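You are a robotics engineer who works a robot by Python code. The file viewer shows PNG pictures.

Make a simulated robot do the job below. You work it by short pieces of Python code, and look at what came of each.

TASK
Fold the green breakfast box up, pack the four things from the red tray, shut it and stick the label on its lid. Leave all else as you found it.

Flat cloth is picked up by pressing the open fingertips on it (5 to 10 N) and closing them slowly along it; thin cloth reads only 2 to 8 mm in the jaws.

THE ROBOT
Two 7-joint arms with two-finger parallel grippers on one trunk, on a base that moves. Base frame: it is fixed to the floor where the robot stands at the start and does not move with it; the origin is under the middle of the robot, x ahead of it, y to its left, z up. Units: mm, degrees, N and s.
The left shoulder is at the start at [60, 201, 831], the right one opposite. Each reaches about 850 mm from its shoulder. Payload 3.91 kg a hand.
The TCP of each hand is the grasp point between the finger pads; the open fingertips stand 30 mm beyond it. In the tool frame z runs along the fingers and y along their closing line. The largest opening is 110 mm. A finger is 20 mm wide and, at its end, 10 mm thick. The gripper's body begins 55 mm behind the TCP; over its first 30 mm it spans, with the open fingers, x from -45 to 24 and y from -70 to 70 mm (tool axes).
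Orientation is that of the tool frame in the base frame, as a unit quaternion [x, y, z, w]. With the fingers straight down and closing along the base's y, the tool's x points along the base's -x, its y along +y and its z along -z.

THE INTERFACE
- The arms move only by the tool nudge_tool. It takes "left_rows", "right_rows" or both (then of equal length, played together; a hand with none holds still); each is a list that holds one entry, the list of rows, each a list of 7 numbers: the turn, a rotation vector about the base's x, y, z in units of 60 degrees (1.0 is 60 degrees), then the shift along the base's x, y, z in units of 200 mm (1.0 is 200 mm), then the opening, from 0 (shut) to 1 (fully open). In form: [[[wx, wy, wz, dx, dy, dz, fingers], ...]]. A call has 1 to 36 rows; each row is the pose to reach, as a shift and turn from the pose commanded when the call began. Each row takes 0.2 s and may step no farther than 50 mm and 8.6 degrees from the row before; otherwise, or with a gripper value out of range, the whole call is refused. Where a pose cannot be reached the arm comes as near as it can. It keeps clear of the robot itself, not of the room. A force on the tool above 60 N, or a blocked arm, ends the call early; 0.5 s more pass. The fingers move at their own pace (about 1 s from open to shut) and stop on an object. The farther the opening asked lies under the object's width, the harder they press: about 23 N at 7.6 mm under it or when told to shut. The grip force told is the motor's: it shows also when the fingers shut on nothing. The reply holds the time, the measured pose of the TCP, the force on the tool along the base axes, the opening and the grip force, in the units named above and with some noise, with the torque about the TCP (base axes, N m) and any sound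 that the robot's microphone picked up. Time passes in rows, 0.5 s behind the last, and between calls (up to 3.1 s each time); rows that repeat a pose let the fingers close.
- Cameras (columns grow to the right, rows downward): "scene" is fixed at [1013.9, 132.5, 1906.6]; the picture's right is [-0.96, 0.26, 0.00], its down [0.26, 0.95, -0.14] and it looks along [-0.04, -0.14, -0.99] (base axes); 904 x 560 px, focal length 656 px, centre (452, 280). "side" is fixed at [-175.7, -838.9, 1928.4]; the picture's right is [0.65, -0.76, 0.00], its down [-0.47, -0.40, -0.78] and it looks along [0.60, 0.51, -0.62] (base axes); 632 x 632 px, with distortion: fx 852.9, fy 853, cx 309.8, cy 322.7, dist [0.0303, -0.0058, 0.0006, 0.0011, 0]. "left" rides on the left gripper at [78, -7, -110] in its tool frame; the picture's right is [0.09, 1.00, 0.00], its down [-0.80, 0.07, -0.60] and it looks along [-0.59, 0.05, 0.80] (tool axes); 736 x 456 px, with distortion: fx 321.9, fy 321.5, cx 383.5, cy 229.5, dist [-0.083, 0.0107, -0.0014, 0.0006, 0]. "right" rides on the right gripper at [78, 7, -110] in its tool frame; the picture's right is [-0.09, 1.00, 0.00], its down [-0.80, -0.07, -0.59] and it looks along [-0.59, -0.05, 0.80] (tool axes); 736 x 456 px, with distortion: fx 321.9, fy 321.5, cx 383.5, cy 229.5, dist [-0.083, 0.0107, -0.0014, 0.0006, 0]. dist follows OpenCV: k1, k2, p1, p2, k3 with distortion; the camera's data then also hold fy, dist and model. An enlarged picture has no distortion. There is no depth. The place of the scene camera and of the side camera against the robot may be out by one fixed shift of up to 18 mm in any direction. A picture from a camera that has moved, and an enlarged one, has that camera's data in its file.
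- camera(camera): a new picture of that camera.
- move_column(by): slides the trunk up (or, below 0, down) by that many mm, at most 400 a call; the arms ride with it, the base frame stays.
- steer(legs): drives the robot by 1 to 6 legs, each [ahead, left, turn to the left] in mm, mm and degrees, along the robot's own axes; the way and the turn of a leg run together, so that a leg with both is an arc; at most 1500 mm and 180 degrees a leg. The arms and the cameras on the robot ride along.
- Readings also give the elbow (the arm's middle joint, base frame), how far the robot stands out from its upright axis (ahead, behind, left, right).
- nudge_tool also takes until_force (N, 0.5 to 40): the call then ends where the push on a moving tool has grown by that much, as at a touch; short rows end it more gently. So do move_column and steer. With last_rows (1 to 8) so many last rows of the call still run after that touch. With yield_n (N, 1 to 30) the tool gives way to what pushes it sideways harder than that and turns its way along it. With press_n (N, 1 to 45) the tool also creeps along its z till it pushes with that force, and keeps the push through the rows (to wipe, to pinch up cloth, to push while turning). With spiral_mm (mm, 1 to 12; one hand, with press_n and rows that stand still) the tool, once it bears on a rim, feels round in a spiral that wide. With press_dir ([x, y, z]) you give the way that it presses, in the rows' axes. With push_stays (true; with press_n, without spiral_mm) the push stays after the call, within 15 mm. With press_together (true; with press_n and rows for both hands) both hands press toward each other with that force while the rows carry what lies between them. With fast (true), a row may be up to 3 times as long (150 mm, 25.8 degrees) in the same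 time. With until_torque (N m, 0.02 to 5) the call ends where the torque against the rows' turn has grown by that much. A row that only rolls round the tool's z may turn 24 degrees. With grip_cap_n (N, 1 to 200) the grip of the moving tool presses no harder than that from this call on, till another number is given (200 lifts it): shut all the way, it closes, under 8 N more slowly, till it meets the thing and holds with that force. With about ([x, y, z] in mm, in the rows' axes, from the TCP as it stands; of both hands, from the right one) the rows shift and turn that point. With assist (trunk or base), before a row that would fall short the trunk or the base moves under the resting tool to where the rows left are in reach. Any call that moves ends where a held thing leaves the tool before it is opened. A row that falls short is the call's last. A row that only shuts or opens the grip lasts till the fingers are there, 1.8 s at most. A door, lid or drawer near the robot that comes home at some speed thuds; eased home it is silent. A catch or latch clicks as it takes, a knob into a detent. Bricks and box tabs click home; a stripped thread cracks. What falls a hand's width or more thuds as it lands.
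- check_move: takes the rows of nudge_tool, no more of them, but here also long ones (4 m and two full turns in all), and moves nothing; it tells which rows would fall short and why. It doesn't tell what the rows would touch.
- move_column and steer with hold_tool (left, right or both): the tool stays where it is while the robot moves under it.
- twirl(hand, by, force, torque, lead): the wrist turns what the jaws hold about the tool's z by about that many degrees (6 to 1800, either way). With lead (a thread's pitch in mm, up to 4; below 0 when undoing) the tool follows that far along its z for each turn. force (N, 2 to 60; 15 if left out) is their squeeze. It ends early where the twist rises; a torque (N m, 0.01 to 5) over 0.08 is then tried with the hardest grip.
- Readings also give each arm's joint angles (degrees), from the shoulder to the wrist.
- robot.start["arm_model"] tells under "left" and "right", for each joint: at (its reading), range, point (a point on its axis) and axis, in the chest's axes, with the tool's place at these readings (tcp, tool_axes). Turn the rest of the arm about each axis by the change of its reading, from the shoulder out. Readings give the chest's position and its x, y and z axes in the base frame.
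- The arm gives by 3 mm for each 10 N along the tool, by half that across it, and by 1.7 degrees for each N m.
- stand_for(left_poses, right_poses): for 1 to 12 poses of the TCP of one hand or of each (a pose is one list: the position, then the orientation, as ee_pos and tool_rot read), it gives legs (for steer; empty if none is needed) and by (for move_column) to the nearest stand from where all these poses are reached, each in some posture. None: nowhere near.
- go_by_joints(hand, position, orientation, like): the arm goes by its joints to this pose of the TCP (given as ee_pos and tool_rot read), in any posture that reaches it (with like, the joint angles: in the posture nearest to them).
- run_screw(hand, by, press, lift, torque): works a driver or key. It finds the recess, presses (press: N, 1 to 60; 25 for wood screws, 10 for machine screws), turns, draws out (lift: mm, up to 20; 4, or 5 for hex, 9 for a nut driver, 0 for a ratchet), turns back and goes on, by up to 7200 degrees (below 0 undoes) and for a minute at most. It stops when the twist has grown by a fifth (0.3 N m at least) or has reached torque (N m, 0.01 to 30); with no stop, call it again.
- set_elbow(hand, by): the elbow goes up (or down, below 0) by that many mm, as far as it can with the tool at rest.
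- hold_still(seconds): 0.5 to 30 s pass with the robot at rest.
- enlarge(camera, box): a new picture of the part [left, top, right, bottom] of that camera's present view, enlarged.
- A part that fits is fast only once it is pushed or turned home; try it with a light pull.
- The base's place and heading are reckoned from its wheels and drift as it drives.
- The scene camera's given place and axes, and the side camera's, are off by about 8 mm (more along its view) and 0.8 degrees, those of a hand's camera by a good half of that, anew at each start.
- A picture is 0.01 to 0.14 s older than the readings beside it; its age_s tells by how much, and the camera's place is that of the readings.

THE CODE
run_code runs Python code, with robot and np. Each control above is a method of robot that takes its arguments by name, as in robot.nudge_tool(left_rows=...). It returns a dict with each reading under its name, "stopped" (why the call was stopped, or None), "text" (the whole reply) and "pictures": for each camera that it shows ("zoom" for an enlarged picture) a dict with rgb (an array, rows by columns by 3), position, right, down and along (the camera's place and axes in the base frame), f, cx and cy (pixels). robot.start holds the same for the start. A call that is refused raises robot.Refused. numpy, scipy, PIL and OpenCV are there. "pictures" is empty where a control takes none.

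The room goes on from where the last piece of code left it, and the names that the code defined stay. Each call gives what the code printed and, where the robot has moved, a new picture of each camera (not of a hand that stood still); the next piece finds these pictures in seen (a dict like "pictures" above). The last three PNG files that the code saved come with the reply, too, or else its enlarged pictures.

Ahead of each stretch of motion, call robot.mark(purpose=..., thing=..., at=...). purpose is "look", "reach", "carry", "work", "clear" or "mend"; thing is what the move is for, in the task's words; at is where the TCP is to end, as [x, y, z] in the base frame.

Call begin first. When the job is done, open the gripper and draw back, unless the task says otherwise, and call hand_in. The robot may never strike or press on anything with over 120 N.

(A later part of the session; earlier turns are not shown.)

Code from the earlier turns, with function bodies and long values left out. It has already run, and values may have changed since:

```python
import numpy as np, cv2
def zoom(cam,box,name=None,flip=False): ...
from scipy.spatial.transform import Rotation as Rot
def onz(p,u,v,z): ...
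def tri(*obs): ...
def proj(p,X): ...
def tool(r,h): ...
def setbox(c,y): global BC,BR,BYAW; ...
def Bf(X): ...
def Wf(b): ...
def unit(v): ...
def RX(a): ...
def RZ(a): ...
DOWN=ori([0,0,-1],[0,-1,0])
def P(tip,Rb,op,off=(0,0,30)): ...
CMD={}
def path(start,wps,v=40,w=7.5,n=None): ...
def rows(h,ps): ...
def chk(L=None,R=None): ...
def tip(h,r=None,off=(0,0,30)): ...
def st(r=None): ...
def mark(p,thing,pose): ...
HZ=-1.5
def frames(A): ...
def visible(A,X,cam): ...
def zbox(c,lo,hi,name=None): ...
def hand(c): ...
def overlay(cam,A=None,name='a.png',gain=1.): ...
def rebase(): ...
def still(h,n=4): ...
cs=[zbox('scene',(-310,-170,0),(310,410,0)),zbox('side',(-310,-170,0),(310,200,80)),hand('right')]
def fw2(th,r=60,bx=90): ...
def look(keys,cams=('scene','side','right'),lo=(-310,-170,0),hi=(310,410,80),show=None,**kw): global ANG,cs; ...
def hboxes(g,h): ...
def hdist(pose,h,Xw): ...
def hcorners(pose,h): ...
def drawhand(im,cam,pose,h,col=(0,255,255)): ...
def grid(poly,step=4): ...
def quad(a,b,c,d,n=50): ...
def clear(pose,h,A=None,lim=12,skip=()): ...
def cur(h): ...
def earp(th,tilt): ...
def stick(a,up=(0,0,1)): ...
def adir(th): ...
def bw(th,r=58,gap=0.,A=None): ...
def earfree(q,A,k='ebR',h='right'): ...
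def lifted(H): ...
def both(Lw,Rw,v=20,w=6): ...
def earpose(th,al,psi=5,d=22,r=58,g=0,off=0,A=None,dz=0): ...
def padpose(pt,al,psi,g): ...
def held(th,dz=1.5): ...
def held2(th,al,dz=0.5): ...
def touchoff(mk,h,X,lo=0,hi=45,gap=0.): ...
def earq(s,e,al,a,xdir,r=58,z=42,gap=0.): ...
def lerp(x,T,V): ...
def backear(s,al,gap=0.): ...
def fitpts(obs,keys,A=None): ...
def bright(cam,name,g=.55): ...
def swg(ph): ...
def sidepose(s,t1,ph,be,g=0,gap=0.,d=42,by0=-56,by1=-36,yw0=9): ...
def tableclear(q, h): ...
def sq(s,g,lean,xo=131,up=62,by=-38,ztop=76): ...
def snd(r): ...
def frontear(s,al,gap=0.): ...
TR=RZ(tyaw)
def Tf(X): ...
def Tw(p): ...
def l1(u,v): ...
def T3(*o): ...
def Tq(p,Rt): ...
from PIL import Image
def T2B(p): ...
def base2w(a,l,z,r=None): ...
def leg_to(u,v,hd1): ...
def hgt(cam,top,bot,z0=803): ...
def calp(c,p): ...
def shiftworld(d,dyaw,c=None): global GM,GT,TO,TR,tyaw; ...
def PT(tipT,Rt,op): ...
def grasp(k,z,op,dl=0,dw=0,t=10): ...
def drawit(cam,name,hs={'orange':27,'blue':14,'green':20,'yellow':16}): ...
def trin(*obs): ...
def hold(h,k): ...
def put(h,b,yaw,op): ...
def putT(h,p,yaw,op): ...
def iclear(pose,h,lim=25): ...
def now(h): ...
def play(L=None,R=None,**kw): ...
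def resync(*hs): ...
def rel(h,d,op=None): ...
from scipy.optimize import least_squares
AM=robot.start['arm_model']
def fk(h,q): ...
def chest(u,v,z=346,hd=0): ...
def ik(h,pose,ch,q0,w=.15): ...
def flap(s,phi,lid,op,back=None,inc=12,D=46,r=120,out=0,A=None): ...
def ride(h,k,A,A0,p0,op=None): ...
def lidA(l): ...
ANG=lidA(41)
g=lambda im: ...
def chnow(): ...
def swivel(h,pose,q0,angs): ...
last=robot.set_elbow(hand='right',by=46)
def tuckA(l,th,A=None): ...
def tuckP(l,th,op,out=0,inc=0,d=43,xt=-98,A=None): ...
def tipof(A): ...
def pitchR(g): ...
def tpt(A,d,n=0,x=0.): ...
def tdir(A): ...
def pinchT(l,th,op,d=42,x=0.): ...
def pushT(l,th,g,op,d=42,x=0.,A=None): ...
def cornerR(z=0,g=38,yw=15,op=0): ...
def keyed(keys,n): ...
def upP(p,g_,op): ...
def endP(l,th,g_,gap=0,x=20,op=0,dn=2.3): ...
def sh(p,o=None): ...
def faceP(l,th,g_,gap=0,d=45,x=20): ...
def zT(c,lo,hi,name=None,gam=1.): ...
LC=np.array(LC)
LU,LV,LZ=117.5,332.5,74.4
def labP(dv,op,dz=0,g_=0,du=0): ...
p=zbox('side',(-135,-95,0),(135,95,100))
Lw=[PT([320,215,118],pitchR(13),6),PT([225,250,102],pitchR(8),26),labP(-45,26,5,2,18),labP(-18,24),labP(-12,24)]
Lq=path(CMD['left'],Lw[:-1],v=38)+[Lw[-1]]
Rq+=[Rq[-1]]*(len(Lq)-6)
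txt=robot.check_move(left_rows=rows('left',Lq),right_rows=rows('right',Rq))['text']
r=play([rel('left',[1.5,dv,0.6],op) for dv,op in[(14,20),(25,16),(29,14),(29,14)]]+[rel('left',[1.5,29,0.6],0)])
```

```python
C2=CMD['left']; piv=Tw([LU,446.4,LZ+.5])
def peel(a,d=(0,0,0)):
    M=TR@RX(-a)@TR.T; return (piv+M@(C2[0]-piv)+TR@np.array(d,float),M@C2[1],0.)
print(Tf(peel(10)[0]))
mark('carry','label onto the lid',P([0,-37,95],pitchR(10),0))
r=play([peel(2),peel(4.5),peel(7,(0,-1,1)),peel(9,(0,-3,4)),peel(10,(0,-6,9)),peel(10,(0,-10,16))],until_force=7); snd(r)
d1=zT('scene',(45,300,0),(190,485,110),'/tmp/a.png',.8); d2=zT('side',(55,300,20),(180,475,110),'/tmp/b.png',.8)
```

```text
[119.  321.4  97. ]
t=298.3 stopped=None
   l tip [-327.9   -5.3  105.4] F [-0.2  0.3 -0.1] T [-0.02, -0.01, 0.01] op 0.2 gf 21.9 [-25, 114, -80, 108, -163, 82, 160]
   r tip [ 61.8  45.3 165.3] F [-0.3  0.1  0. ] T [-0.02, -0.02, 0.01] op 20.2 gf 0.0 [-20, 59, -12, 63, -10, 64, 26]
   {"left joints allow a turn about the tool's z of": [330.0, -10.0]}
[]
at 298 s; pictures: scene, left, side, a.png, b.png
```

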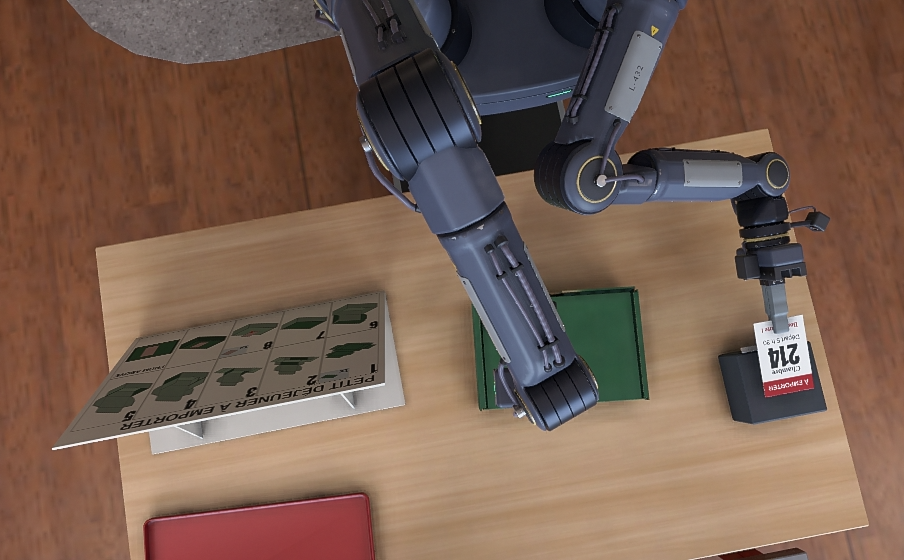

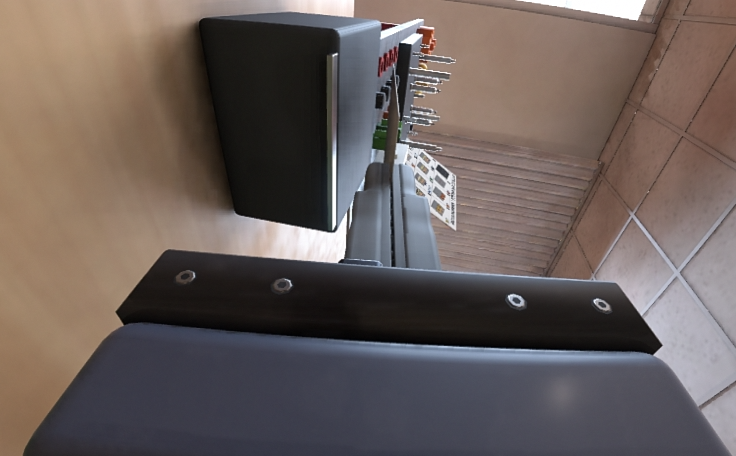

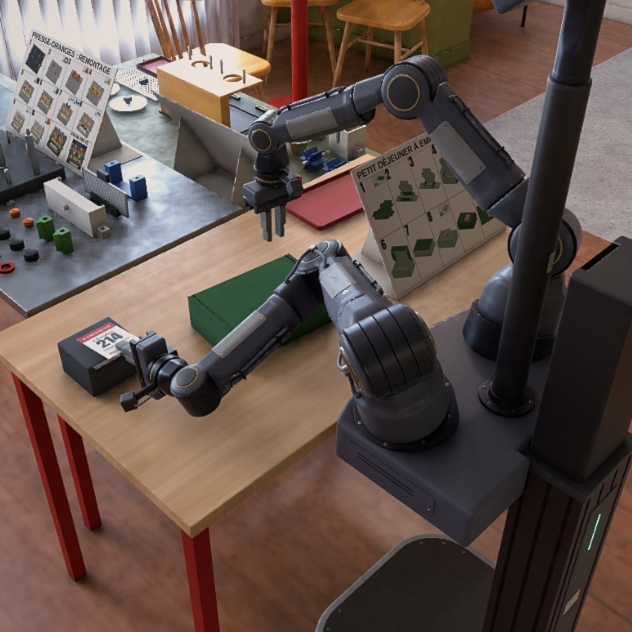

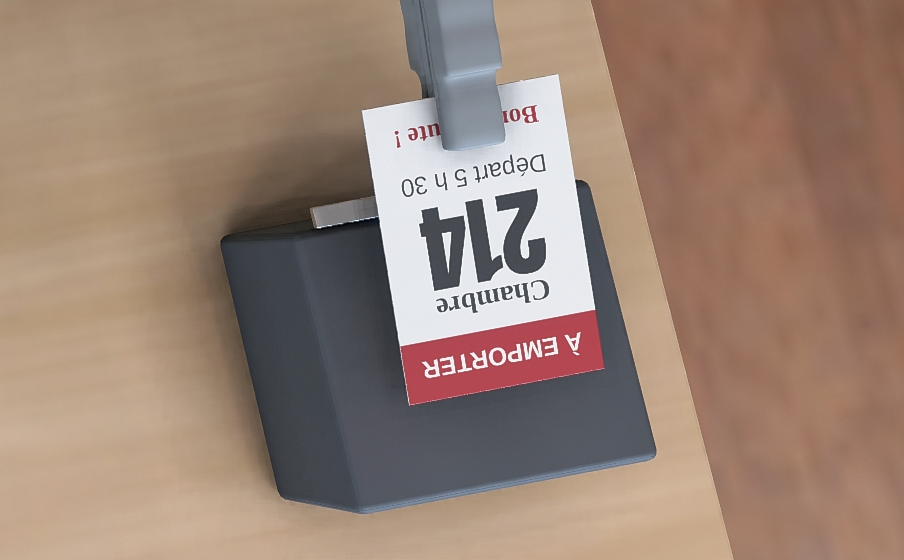

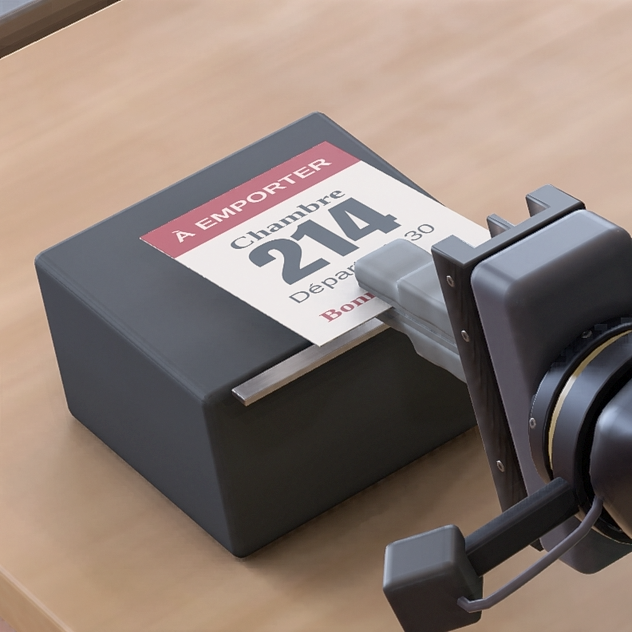

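```python
t,Rm=tool(last,'left'); Q=[]
for a,b in zip([(557,74),(604,368),(409,405)],[(320,346),(139,238),(329,141)]):
    X,e=tri((d1,*a),(d2,*b)); Q.append((X-t)@Rm); print(Tf(X),e.round(1),Q[-1].round(1))
Q=np.array(Q); lc=(Q[0]+Q[2])/2; ex=unit(Q[2]-Q[1]); ey=unit(Q[1]-Q[0]); ey=unit(ey-ex*(ex@ey)); LR=np.c_[ex,ey,np.cross(ex,ey)]
print(lc.round(1),LR.round(3).tolist(),'elbow',Tf(last['left_elbow']))
F=frames(ANG)['lid']; lidc=F[0]@[0,244,HZ-1.3]+F[1]; print('lid top middle',lidc,[ (F[0]@[0,y,HZ-1.3]+F[1]).round(1) for y in(162,326)])
def layP(h,tilt=11,op=0,dx=0,dy=0):
    """label's far edge h above its place on the lid, near end raised by tilt"""
    Rl=BR@RX(-tilt); Rw=Rl@LR.T; far=Wf([dx,lidc[1]+57+dy,77.6+h]); return (far-Rw@(lc+LR@[0,57,0]),Rw,float(op))
Lw=[rel('left',[25,-15,22]),layP(45,dx=-150,dy=0),layP(28,dx=-25),layP(14)]
Lq=path(CMD['left'],Lw,v=36)
q=np.array(last['left_joint angles'],float); ch=chnow()
for p in Lq+[layP(0)]:
    q,e,pts=ik('left',p,ch,q); print(q.round().astype(int),round(e,1),'el',Tf(pts[3]).round(),'wr',Tf(pts[5]).round(),clear(p,'left',lim=20,skip=('dfL','dfR')))
print(Tf(last['right_elbow']))
chk(Lq+[layP(0)],[CMD['right']]*len(Lq)+[P([0,45,90],DOWN,10)])
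```

```text
[ 80.8 321.9 110.6] [0.2 0.2] [37.9 -0.2 13.5]
[ 80.  434.1  90.9] [0.2 0.2] [ 38.8  -0.2 127.4]
[156.7 433.8  91. ] [0.9 0.9] [-37.9  -0.1 127.2]
[ 0.  -0.2 70.3] [[-1.0, -0.003, 0.001], [0.001, 0.0, 1.0], [-0.003, 1.0, -0.0]] elbow [410.1  82.5 262.4]
lid top middle [ 0.   2.9 75.5] [array([ 0. , 84.9, 77.8]), array([  0. , -79. ,  73.1])]
[ -31  113  -79  114 -164   82  161] 0.0 el [434.  72. 277.] wr [142.  96. 169.] []
[ -37  113  -76  117 -163   82  160] 0.0 el [460.  54. 286.] wr [170.  87. 175.] []
[ -43  113  -73  120 -162   80  159] 0.0 el [484.  34. 295.] wr [198.  79. 179.] []
[ -49  113  -70  122 -161   79  158] 0.0 el [506.  10. 306.] wr [226.  70. 183.] []
[ -56  112  -66  124 -160   76  157] 0.0 el [526. -15. 318.] wr [254.  62. 187.] []
[ -62  111  -63  125 -158   72  154] 0.0 el [543. -43. 331.] wr [284.  57. 186.] []
[ -68  110  -59  123 -154   66  151] 0.0 el [556. -72. 341.] wr [318.  53. 182.] []
[ -73  109  -56  121 -150   60  147] 0.0 el [565. -99. 350.] wr [352.  49. 177.] []
[ -78  108  -53  119 -145   55  143] 0.0 el [ 572. -125.  356.] wr [385.  45. 173.] []
[ -82  109  -50  115 -139   50  139] 0.0 el [ 576. -145.  350.] wr [416.  42. 158.] []
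[ -81  111  -49  113 -137   50  138] 0.0 el [ 575. -143.  338.] wr [416.  42. 144.] ['front/fin- 13', 'lid/tip- 12', 'tuck/fin- 16']
[605.4  78.2 548.8]
left hand would fall short: row 8 (row 8: the arm would meet the other arm; short by 28.0 mm and 0.0 degrees; another posture of the arm reaches the last pose; with assist the robot looks for a place from which the rows are in reach)
at 298 s; pictures: scene, side
```

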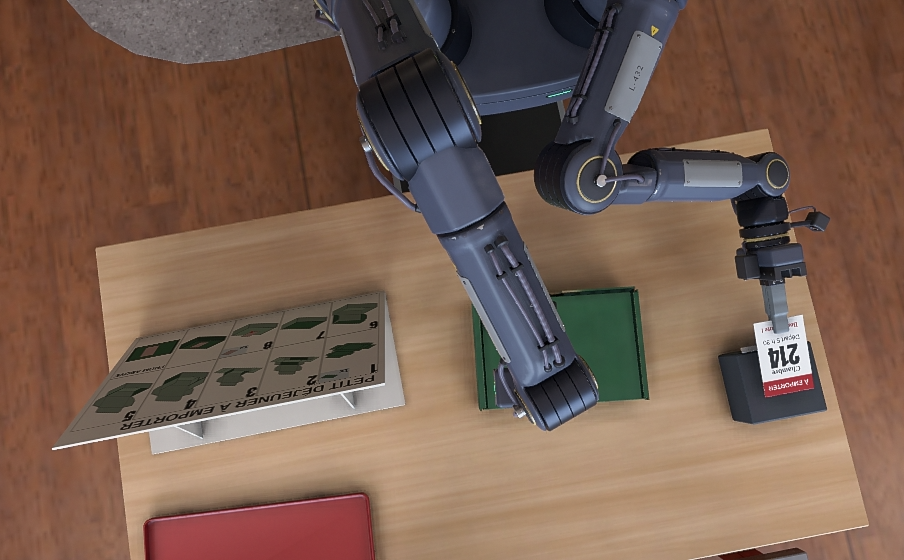

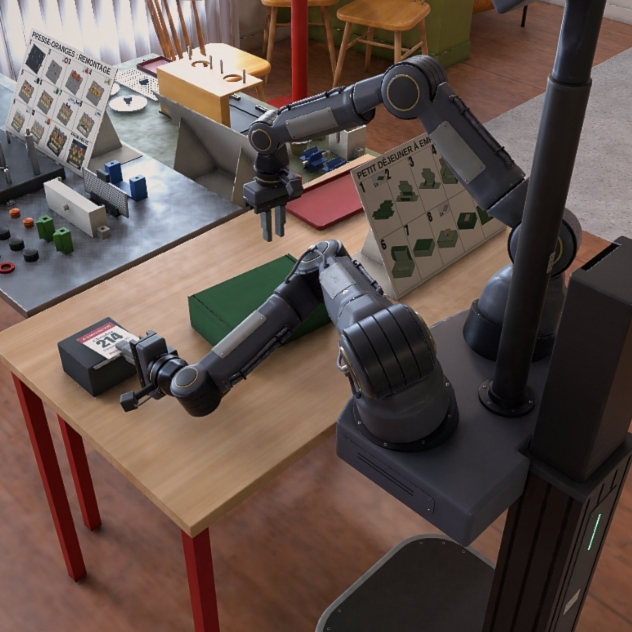

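```python
q=np.array(last['left_joint angles'],float)
for i,p in enumerate(Lq[:7]):
    q,e,pts=ik('left',p,ch,q)
    if i in(4,6):
        print('row',i,Tf(p[0])); swivel('left',p,q,[0,15,30,45,60])
```

```text
row 4 [273.4 262.7 148.1]
left 0 [ -56  112  -66  124 -160   76  157] [526. -15. 318.]
left 15 [ -61  124  -72  124 -158   71  170] [534. -55. 255.]
left 30 [ -65  136  -77  124 -157   66  184] [524. -94. 193.]
left 45 [ -69  148  -82  124 -157   61  198] [ 494. -129.  134.]
left 60 [ -71  161  -88  124 -159   55  213] [ 448. -158.   83.]
left 0 [ -56  112  -66  124 -160   76  157] [526. -15. 318.]
left -15 [ -50  101  -60  124 -163   81  143] [498.  22. 377.]
left -30 [ -43   90  -53  124 -168   84  130] [453.  55. 426.]
left -45 [ -34   81  -44  124 -173   86  116] [395.  82. 464.]
left -60 [ -24   73  -34  124 -178   87  103] [326.  99. 488.]
row 6 [340.3 252.8 142.6]
left 0 [ -68  110  -59  123 -154   66  151] [556. -72. 341.]
left 15 [ -74  121  -64  123 -154   60  165] [ 563. -114.  281.]
left 30 [ -81  132  -68  123 -156   54  180] [ 551. -152.  218.]
left 45 [ -87  144  -71  123 -160   49  196] [ 521. -183.  157.]
left 60 [ -95  156  -73  123 -166   45  214] [ 475. -205.  103.]
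left 0 [ -68  110  -59  123 -154   66  151] [556. -72. 341.]
left -15 [ -60   99  -53  123 -155   72  138] [531. -28. 396.]
left -30 [ -52   90  -45  123 -158   77  125] [489.  15. 440.]
left -45 [ -43   82  -36  123 -162   82  112] [433.  53. 472.]
left -60 [ -31   75  -26  123 -167   86   98] [368.  84. 488.]
at 298 s; pictures: none, as the robot has not moved
```

```python
def ik_el(h,pose,q0,Et,w=.05):
    c,Rc=chnow(); t=(pose[0]-c)@Rc; Rm=Rc.T@pose[1]; rg=np.array(AM[h]['range'])
    def f(q):
        a_,b,p=fk(h,q); return np.r_[a_-t,np.degrees(Rot.from_matrix(b@Rm.T).as_rotvec())*3,w*(p[3]@Rc.T+c-Tw(Et))]
    return least_squares(f,q0,bounds=(rg[:,0]+3,rg[:,1]-3)).x
Lup=[rel('left',[8,-6,14]),rel('left',[25,-14,36]),rel('left',[50,-20,52])]
q=np.array(last['left_joint angles'],float)
for p in Lup: q,e,pts=ik('left',p,ch,q)
q0=q; G=layP(55); qg=ik_el('left',G,np.array([-40,78,-10,122,-148,88,95.]),[360,80,500]); print(q0.round(),qg.round())
c,Rc=chnow()
LP=np.array([lc+LR@[x,y,0] for x in(-38,38) for y in(-57,57)])
for s in np.linspace(0,1,9):
    a,b,p=fk('left',q0+(qg-q0)*s); t=Rc@a+c; Rm=Rc@b; X=Tf(LP@Rm.T+t)
    print(round(s,2),Tf(t).round(),'label z',X[:,2].round(),'el',Tf(p[3]@Rc.T+c).round(),clear((t,Rm,0),'left',lim=30,skip=('dfL','dfR')),clear((t,Rm,0),'left',lim=0))
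print('right tip',Tf(Wf(tip('right'))))
qf=qg
for h_ in(30,0):
    qf,e,pts=ik('left',layP(h_),ch,qf); print(qf.round(),Tf(pts[3]).round())
chk(Lup)
```

```text
[ -39.  118.  -83.  119. -164.   79.  170.] [ -31.   72.   -5.  119. -155.   85.   79.]
0.0 [169. 291. 165.] label z [162. 143. 163. 143.] el [470.  38. 264.] [] []
0.12 [170. 278. 134.] label z [131. 109. 131. 108.] el [464.  53. 294.] [] []
0.25 [185. 265. 107.] label z [104.  79. 104.  78.] el [455.  65. 325.] [] []
0.38 [211. 256.  87.] label z [84. 56. 84. 56.] el [444.  74. 356.] [] []
0.5 [248. 249.  77.] label z [74. 44. 73. 44.] el [431.  81. 387.] [] []
0.62 [292. 245.  78.] label z [74. 45. 75. 45.] el [415.  85. 417.] ['front/fin- 5', 'lid/fin- 13', 'tuck/fin- 18', 'efL/fin- 5', 'outL/fin+ 4', 'spL/fin+ 4', 'inL/fin+ 10'] []
0.75 [341. 244.  92.] label z [88. 60. 89. 60.] el [398.  87. 447.] ['front/fin- -0', 'lid/tip- -2', 'tuck/fin- 2', 'efL/tip- 15', 'outL/tip- 16', 'spL/tip- 10', 'inL/tip- 10'] ['front/fin- -0', 'lid/tip- -2']
0.88 [390. 243. 119.] label z [116.  90. 116.  90.] el [379.  85. 476.] ['front/fin- 27', 'lid/tip- 26', 'tuck/fin- 30'] []
1.0 [438. 242. 160.] label z [157. 135. 157. 135.] el [359.  80. 503.] [] []
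right tip [511.6 344.4 167.9]
[ -30.   77.   -6.  117. -156.   87.   80.] [367.  89. 478.]
[ -29.   82.   -6.  113. -157.   89.   81.] [375.  98. 448.]
every row is in reach
at 298 s; pictures: scene, side
```

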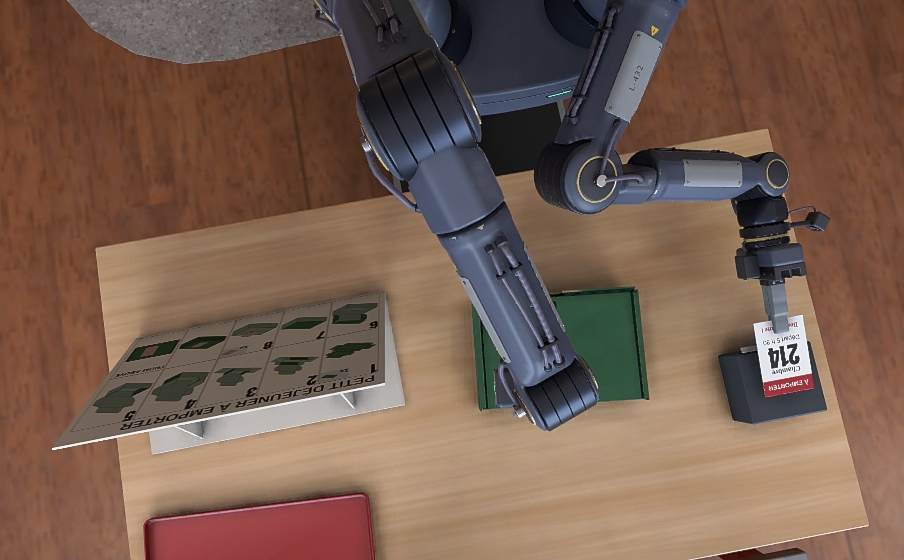

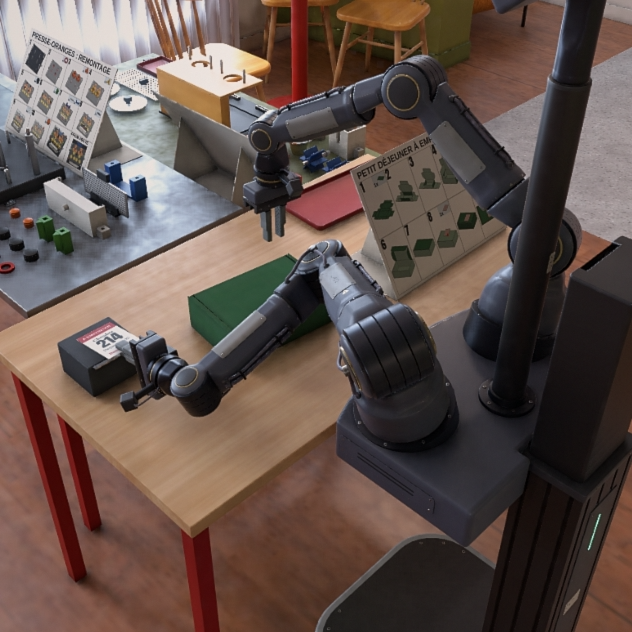

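```python
M1=PT([205,300,135],RZ(20)@pitchR(8),0)
Lq=path(CMD['left'],[rel('left',[15,-8,14]),M1],v=30,w=6)
q=np.array(last['left_joint angles'],float)
for p in Lq: q,e,pts=ik('left',p,ch,q); print(q.round(),e.round(1),Tf(pts[3]).round(),Tf(pts[5]).round())
swivel('left',M1,q,[15,30,45,60,75,90])
chk(Lq)
qq=ik_el('left',M1,q+[35,-35,35,0,0,0,-60],[320,90,490]); print(qq.round())
for p in path(M1,[layP(45,dx=-120),layP(28,dx=-20),layP(14)],v=36)+[layP(0)]:
    qq,e,pts=ik('left',p,ch,qq); print(qq.round(),e.round(1),Tf(pts[3]).round(),Tf(pts[5]).round())
```

```text
[ -30.  114.  -79.  112. -164.   81.  160.] 0.0 [428.  76. 274.] [138. 101. 163.]
[ -37.  113.  -74.  115. -159.   75.  158.] 0.0 [458.  56. 289.] [175.  94. 164.]
[ -44.  112.  -69.  117. -154.   67.  155.] 0.0 [485.  34. 305.] [212.  88. 165.]
[ -51.  111.  -65.  118. -147.   59.  150.] 0.0 [509.   9. 320.] [248.  84. 166.]
[ -57.  110.  -62.  118. -139.   50.  145.] 0.0 [530. -20. 332.] [285.  81. 168.]
left 15 [ -63  121  -68  118 -142   42  159] [542. -60. 273.]
left 30 [ -68  133  -74  118 -150   34  177] [535. -99. 212.]
left 45 [ -72  145  -79  118 -163   28  201] [ 511. -133.  153.]
left 60 [ -76  157  -84  118 -182   27  230] [ 469. -161.  100.]
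left 75 [ -78  169  -91  118 -200   29  258] [ 414. -180.   58.]
left 90 [  62  178 -239  118 -212   35  280] [ 349. -190.   27.]
left -15 [ -51   99  -55  118 -138   59  132] [499.  19. 385.]
left -30 [ -43   90  -47  118 -140   68  121] [453.  55. 429.]
left -45 [ -34   81  -38  118 -144   76  110] [394.  84. 460.]
left -60 [ -23   75  -27  118 -148   83   99] [327. 105. 476.]
left -75 [ -11   70  -15  118 -155   90   87] [255. 116. 476.]
left -90 [   2   68   -2  118 -162   95   75] [184. 117. 461.]
every row is in reach
[ -22.   74.  -26.  118. -149.   84.   98.]
[ -24.   74.  -27.  121. -154.   85.   99.] 0.0 [331. 102. 480.] [288.  71. 173.]
[ -26.   74.  -27.  122. -159.   86.   99.] 0.0 [339.  97. 485.] [291.  63. 178.]
[ -30.   75.  -30.  124. -164.   85.  102.] 0.0 [360.  88. 487.] [294.  58. 184.]
[ -45.   84.  -43.  125. -164.   82.  119.] 0.0 [448.  46. 461.] [296.  55. 189.]
[ -48.   85.  -40.  123. -159.   79.  117.] 0.0 [463.  31. 464.] [327.  52. 184.]
[ -52.   85.  -36.  121. -154.   77.  114.] 0.0 [476.  17. 465.] [358.  48. 178.]
[ -55.   86.  -33.  119. -149.   74.  110.] 0.0 [488.   3. 466.] [389.  45. 173.]
[ -56.   88.  -30.  115. -144.   73.  107.] 0.0 [499.  -5. 455.] [416.  42. 158.]
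[ -55.   90.  -29.  113. -143.   73.  107.] 0.0 [501.  -1. 441.] [416.  42. 144.]
at 298 s; pictures: scene, side
```

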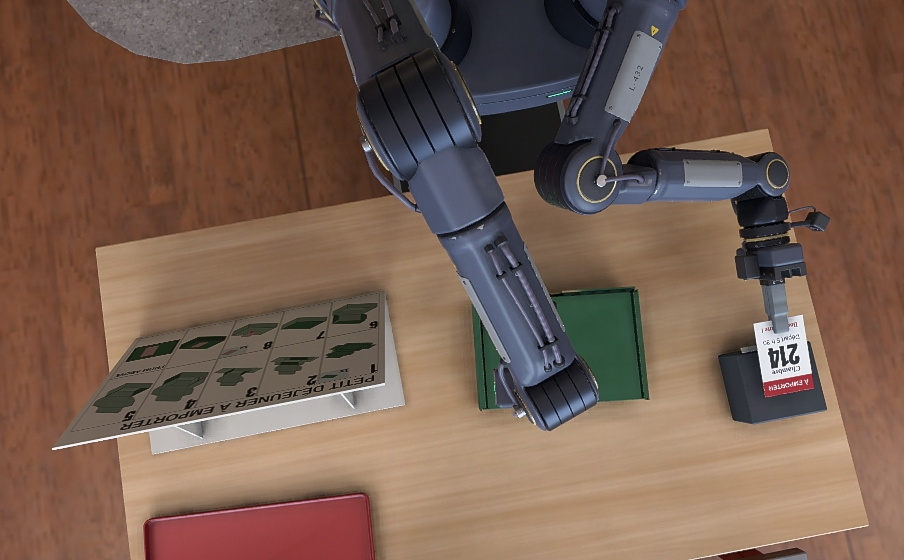

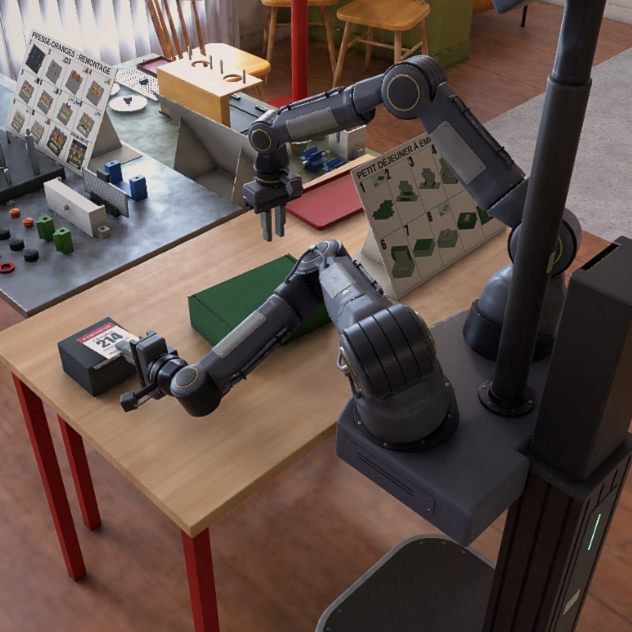

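```python
mark('carry','label onto the lid',layP(0))
r=play(Lq)
last=robot.set_elbow(hand='left',by=150); st(); print('elbows',Tf(last['left_elbow']),Tf(last['right_elbow']))
print(((now('left')[0]-CMD['left'][0])@BR).round(1))
Lw=[PT([320,285,138],RZ(15)@pitchR(9),0),layP(30,dx=-30),layP(16),layP(11)]
Lq=path(CMD['left'],Lw[:-1],v=36,w=5)+Lw[-1:]
qq=np.array(last['left_joint angles'],float)
for p in Lq+[layP(0)]:
    qq,e,pts=ik('left',p,chnow(),qq); print(qq.round(),e.round(1),Tf(pts[3]).round(),Tf(pts[5]).round(),Tf(LP@p[1].T+p[0])[:,2].min().round())
Rq=path(CMD['right'],[P([35,50,140],DOWN,12),P([4,48,112],DOWN,6)],n=len(Lq))
chk(Lq+[layP(0)],Rq+[P([0,48,80],DOWN,6)])
```

```text
t=299.8 stopped=None
   l tip [-238.2  -34.2  132.6] F [-0.2  0.6  0.7] T [0.0, -0.02, 0.01] op 0.2 gf 21.9 [-53, 100, -57, 120, -139, 57, 135]
   r tip [ 62.1  45.3 165.6] F [-0.1  0.3 -0.8] T [0.01, 0.01, 0.01] op 20.2 gf 0.0 [-20, 58, -12, 63, -10, 64, 26]
   {"left joints allow a turn about the tool's z of": [320.0, -100.0]}
t=301.2 stopped=None
   l tip [-238.3  -34.5  132.7] F [-0.4  0.   0.6] T [-0.01, -0.01, 0.01] op 0.2 gf 21.4 [-30, 76, -33, 120, -146, 79, 105]
   r tip [ 62.   45.2 165.6] F [0.2 0.6 0.3] T [0.03, 0.01, -0.01] op 20.2 gf 0.0 [-20, 58, -12, 63, -10, 65, 26]
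elbows [361.3  89.9 472.8] [606.   77.7 539.1]
[ 0.2 -2.5  1.2]
[ -33.   76.  -30.  120. -143.   79.  102.] 0.0 [379.  80. 475.] [313.  75. 170.] 122.0
[ -37.   77.  -27.  119. -139.   79.  100.] 0.0 [395.  69. 479.] [341.  69. 172.] 122.0
[ -40.   77.  -25.  118. -136.   78.   97.] 0.0 [409.  58. 483.] [369.  63. 174.] 122.0
[ -42.   77.  -23.  119. -137.   78.   97.] 0.0 [418.  52. 484.] [381.  57. 175.] 121.0
[ -43.   78.  -24.  119. -141.   79.   97.] 0.0 [423.  49. 484.] [382.  52. 174.] 118.0
[ -43.   78.  -24.  120. -145.   79.   98.] 0.0 [427.  46. 483.] [384.  49. 174.] 116.0
[ -44.   78.  -24.  120. -149.   79.   99.] 0.0 [431.  43. 483.] [385.  46. 174.] 113.0
[ -45.   78.  -24.  120. -153.   79.   99.] 0.0 [434.  41. 482.] [386.  45. 174.] 110.0
[ -47.   81.  -21.  116. -148.   78.   96.] 0.0 [450.  35. 470.] [416.  42. 160.] 96.0
[ -47.   82.  -21.  115. -148.   79.   97.] 0.0 [451.  36. 465.] [416.  42. 155.] 91.0
[ -46.   84.  -21.  114. -148.   79.   97.] 0.0 [454.  40. 454.] [416.  42. 144.] 80.0
every row is in reach
at 301 s; pictures: scene, left, side
```

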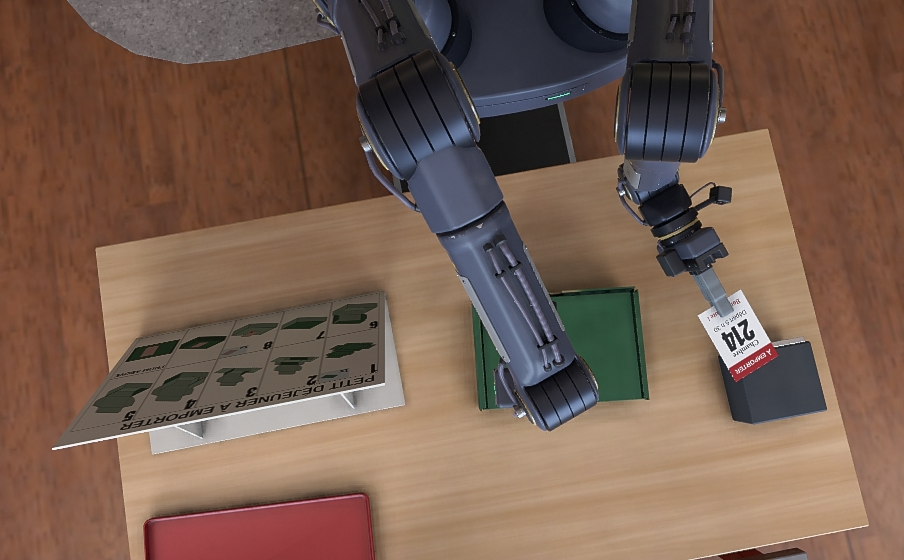

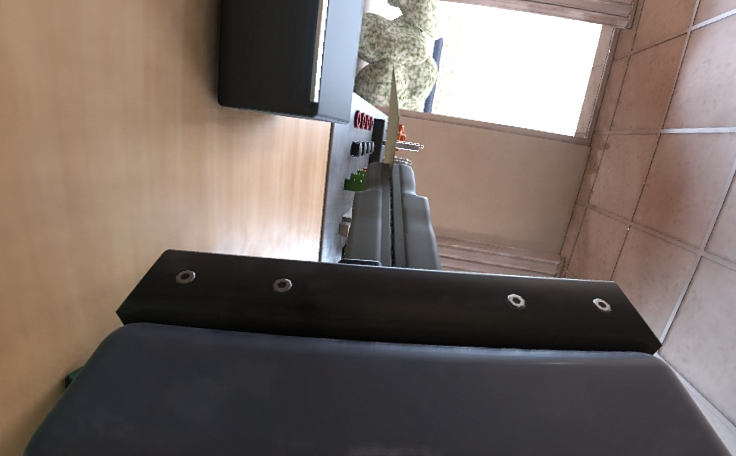

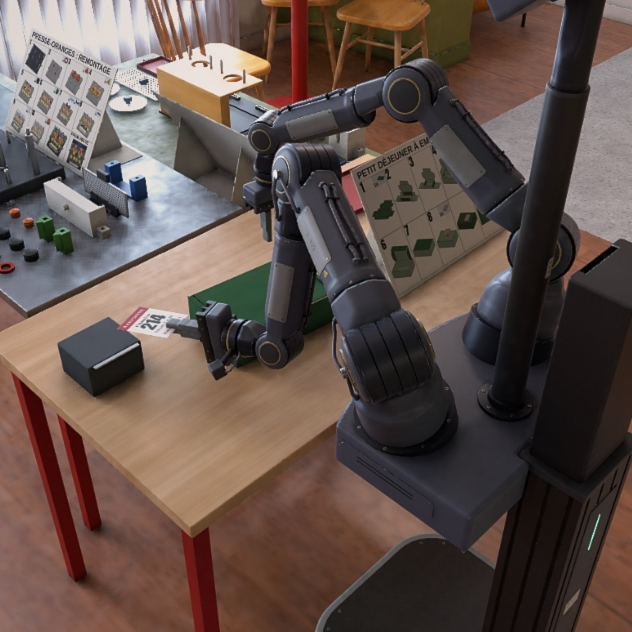

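```python
Rq=path(CMD['right'],[P([35,50,150],DOWN,12),P([4,48,125],DOWN,4)],n=len(Lq))
r=play(Lq,Rq)
print('elbows',Tf(last['left_elbow']),Tf(last['right_elbow']))
cR=hand('right'); look(['x','y','yaw'],cams=('scene','side','right'),lo=(-160,-130,0),hi=(160,110,120),show=[],rng=(3,2))
t,Rm=now('left'); X=LP@Rm.T+t; print(Bf(X).round(1))
for cam,n in zip(cs,'abc'):
    im=overlay(cam,name=None)
    for u in proj(cam,X): cv2.circle(im,(int(u[0]),int(u[1])),3,(255,0,255),1)
    Image.fromarray(im).save(f'/tmp/{n}.png')
```

```text
t=303.9 stopped=None
   l tip [  0.9 -36.8 106.3] F [0.2 0.5 0.3] T [-0.01, 0.01, -0.01] op 0.2 gf 22.0 [-46, 82, -20, 116, -148, 80, 96]
   r tip [  4.6  48.  126.4] F [ 0.9 -0.3 -0.4] T [-0.0, 0.01, -0.01] op 3.9 gf 0.1 [-23, 68, -12, 55, -9, 64, 30]
   {"left joints allow a turn about the tool's z of": [10.0, -100.0], "right joints allow a turn about the tool's z of": [20.0, -220.0]}
elbows [449.4  33.5 462.5] [566.   96.5 501.2]
{'x': -0.2, 'y': -0.8, 'yaw': 0.1} n [503, 593, 331] med 0.70
[[-38.1 -53.5 111.5]
 [-38.5  58.4  89.8]
 [ 37.9 -53.3 111.5]
 [ 37.5  58.7  89.9]]
at 304 s; pictures: scene, right, left, side, a.png, b.png, c.png
```

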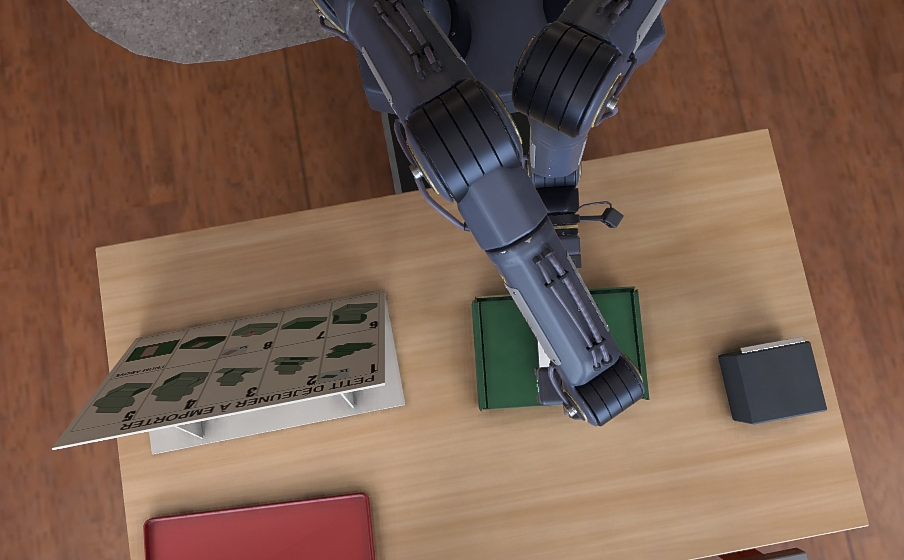

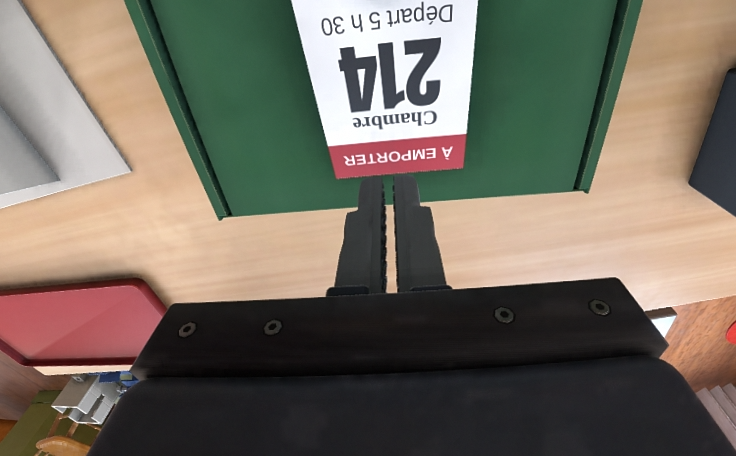

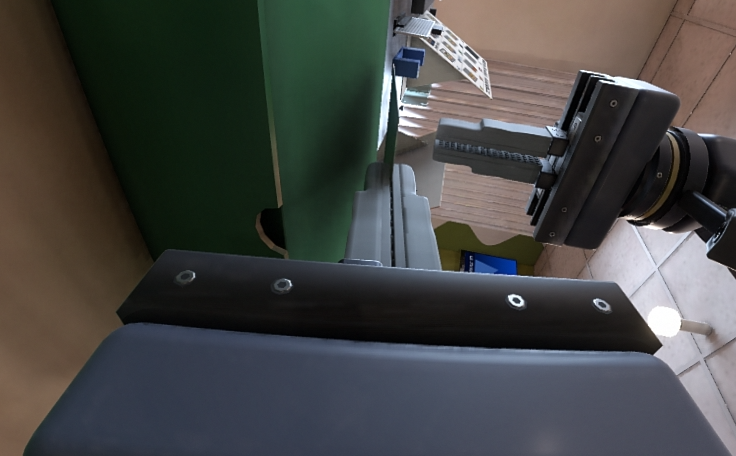

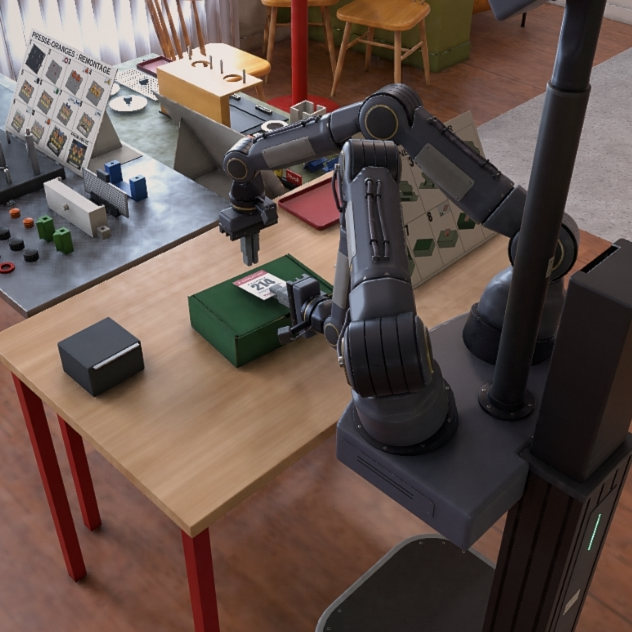

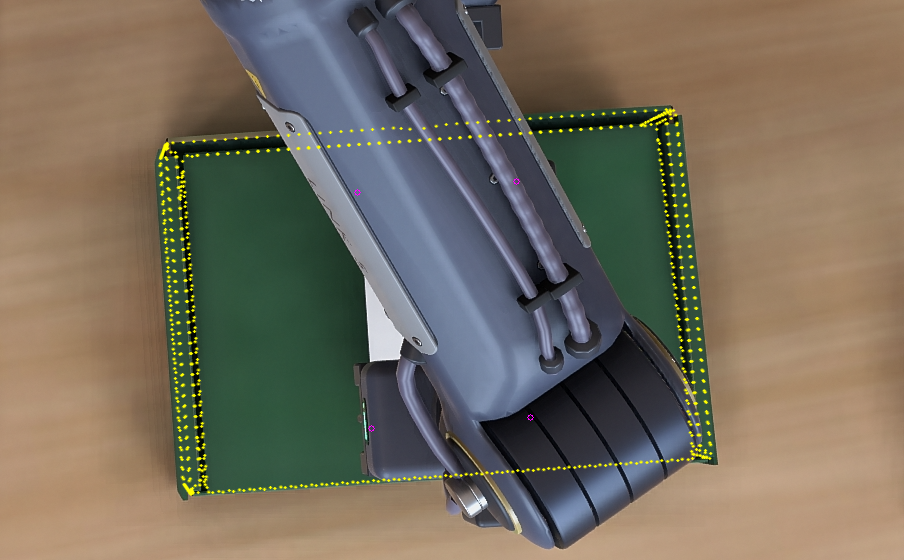

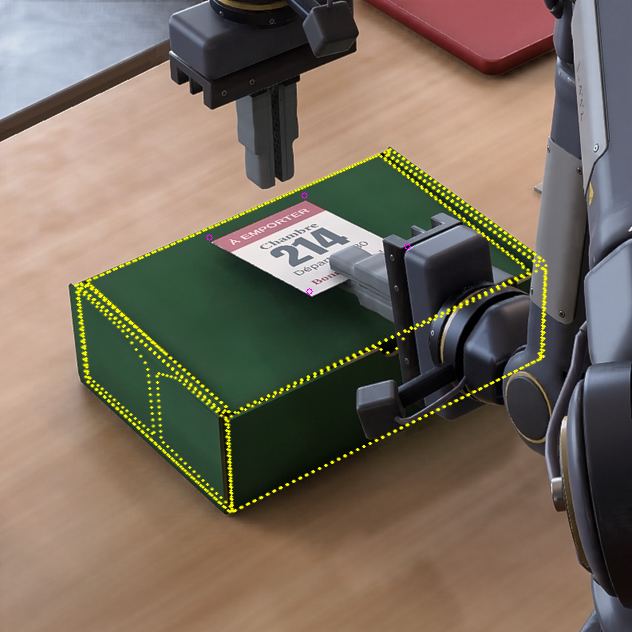

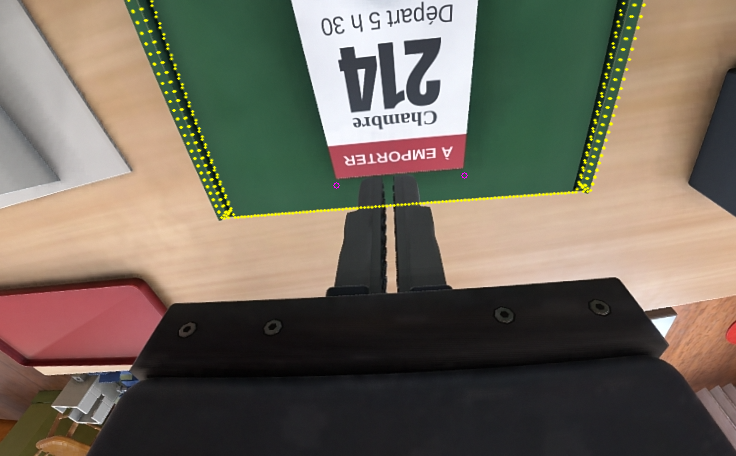

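```python
for a,b in[((336,179),(308,201)),((464,168),(213,243))]:
    X,e=tri((cs[2],*a),(cs[1],*b)); print(Bf(X).round(1),e.round(1))
print('lid rear corners by right cam',[Bf(onz(cs[2],u,v,802.6+78)).round(1) for u,v in[(232,216),(574,191)]])
print('label sides by right cam',[Bf(onz(cs[2],u,v,802.6+z_)).round(1) for u,v,z_ in[(292,0,103),(336,179,89),(478,0,103),(464,168,89)]])
```

```text
[37.9 55.7 86.9] [0.1 0.1]
[-38.7  54.9  87.2] [0.1 0.1]
lid rear corners by right cam [array([117.8,  82. ,  78. ]), array([-115.6,   82. ,   78. ])]
label sides by right cam [array([ 38.6, -36.1, 103. ]), array([37.4, 54.8, 89. ]), array([-37.6, -29.2, 103. ]), array([-38.3,  54.1,  89. ])]
at 304 s; pictures: none, as the robot has not moved
```

```python
Lq=[layP(7,10,dy=1.5),layP(3.5,9,dy=2),layP(1.5,8.3,dy=2),layP(1,8,dy=2)]
Rq=[P([2,48,z_],DOWN,2) for z_ in(112,99,91,87)]
print(clear(Lq[-1],'left',lim=10,skip=('dfL','dfR')))
r=play(Lq,Rq)
p=zoom('left',[300,40,480,200]); Image.fromarray((255*(p['rgb']/255.)**.6).astype(np.uint8)).save('/tmp/a.png')
p=zbox('side',(-60,-70,70),(60,90,110)); Image.fromarray((255*(p['rgb']/255.)**.7).astype(np.uint8)).save('/tmp/b.png')
```

```text
['front/fin- 7', 'lid/fin- 7']
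t=305.2 stopped=None
   l tip [  0.  -34.6  90.7] F [ 0.3 -0.1 -0.3] T [-0.01, -0.0, 0.0] op 0.2 gf 21.2 [-45, 87, -20, 113, -147, 84, 98]
   r tip [ 3.4 48.3 86.4] F [ 0.1 -0.5 -0.4] T [0.02, -0.01, -0.01] op 0.1 gf 18.0 [-22, 72, -12, 55, -9, 60, 30]
   {"left joints allow a turn about the tool's z of": [0.0, -100.0], "right joints allow a turn about the tool's z of": [0.0, -220.0]}
at 305 s; pictures: scene, right, left, side, a.png, b.png
```

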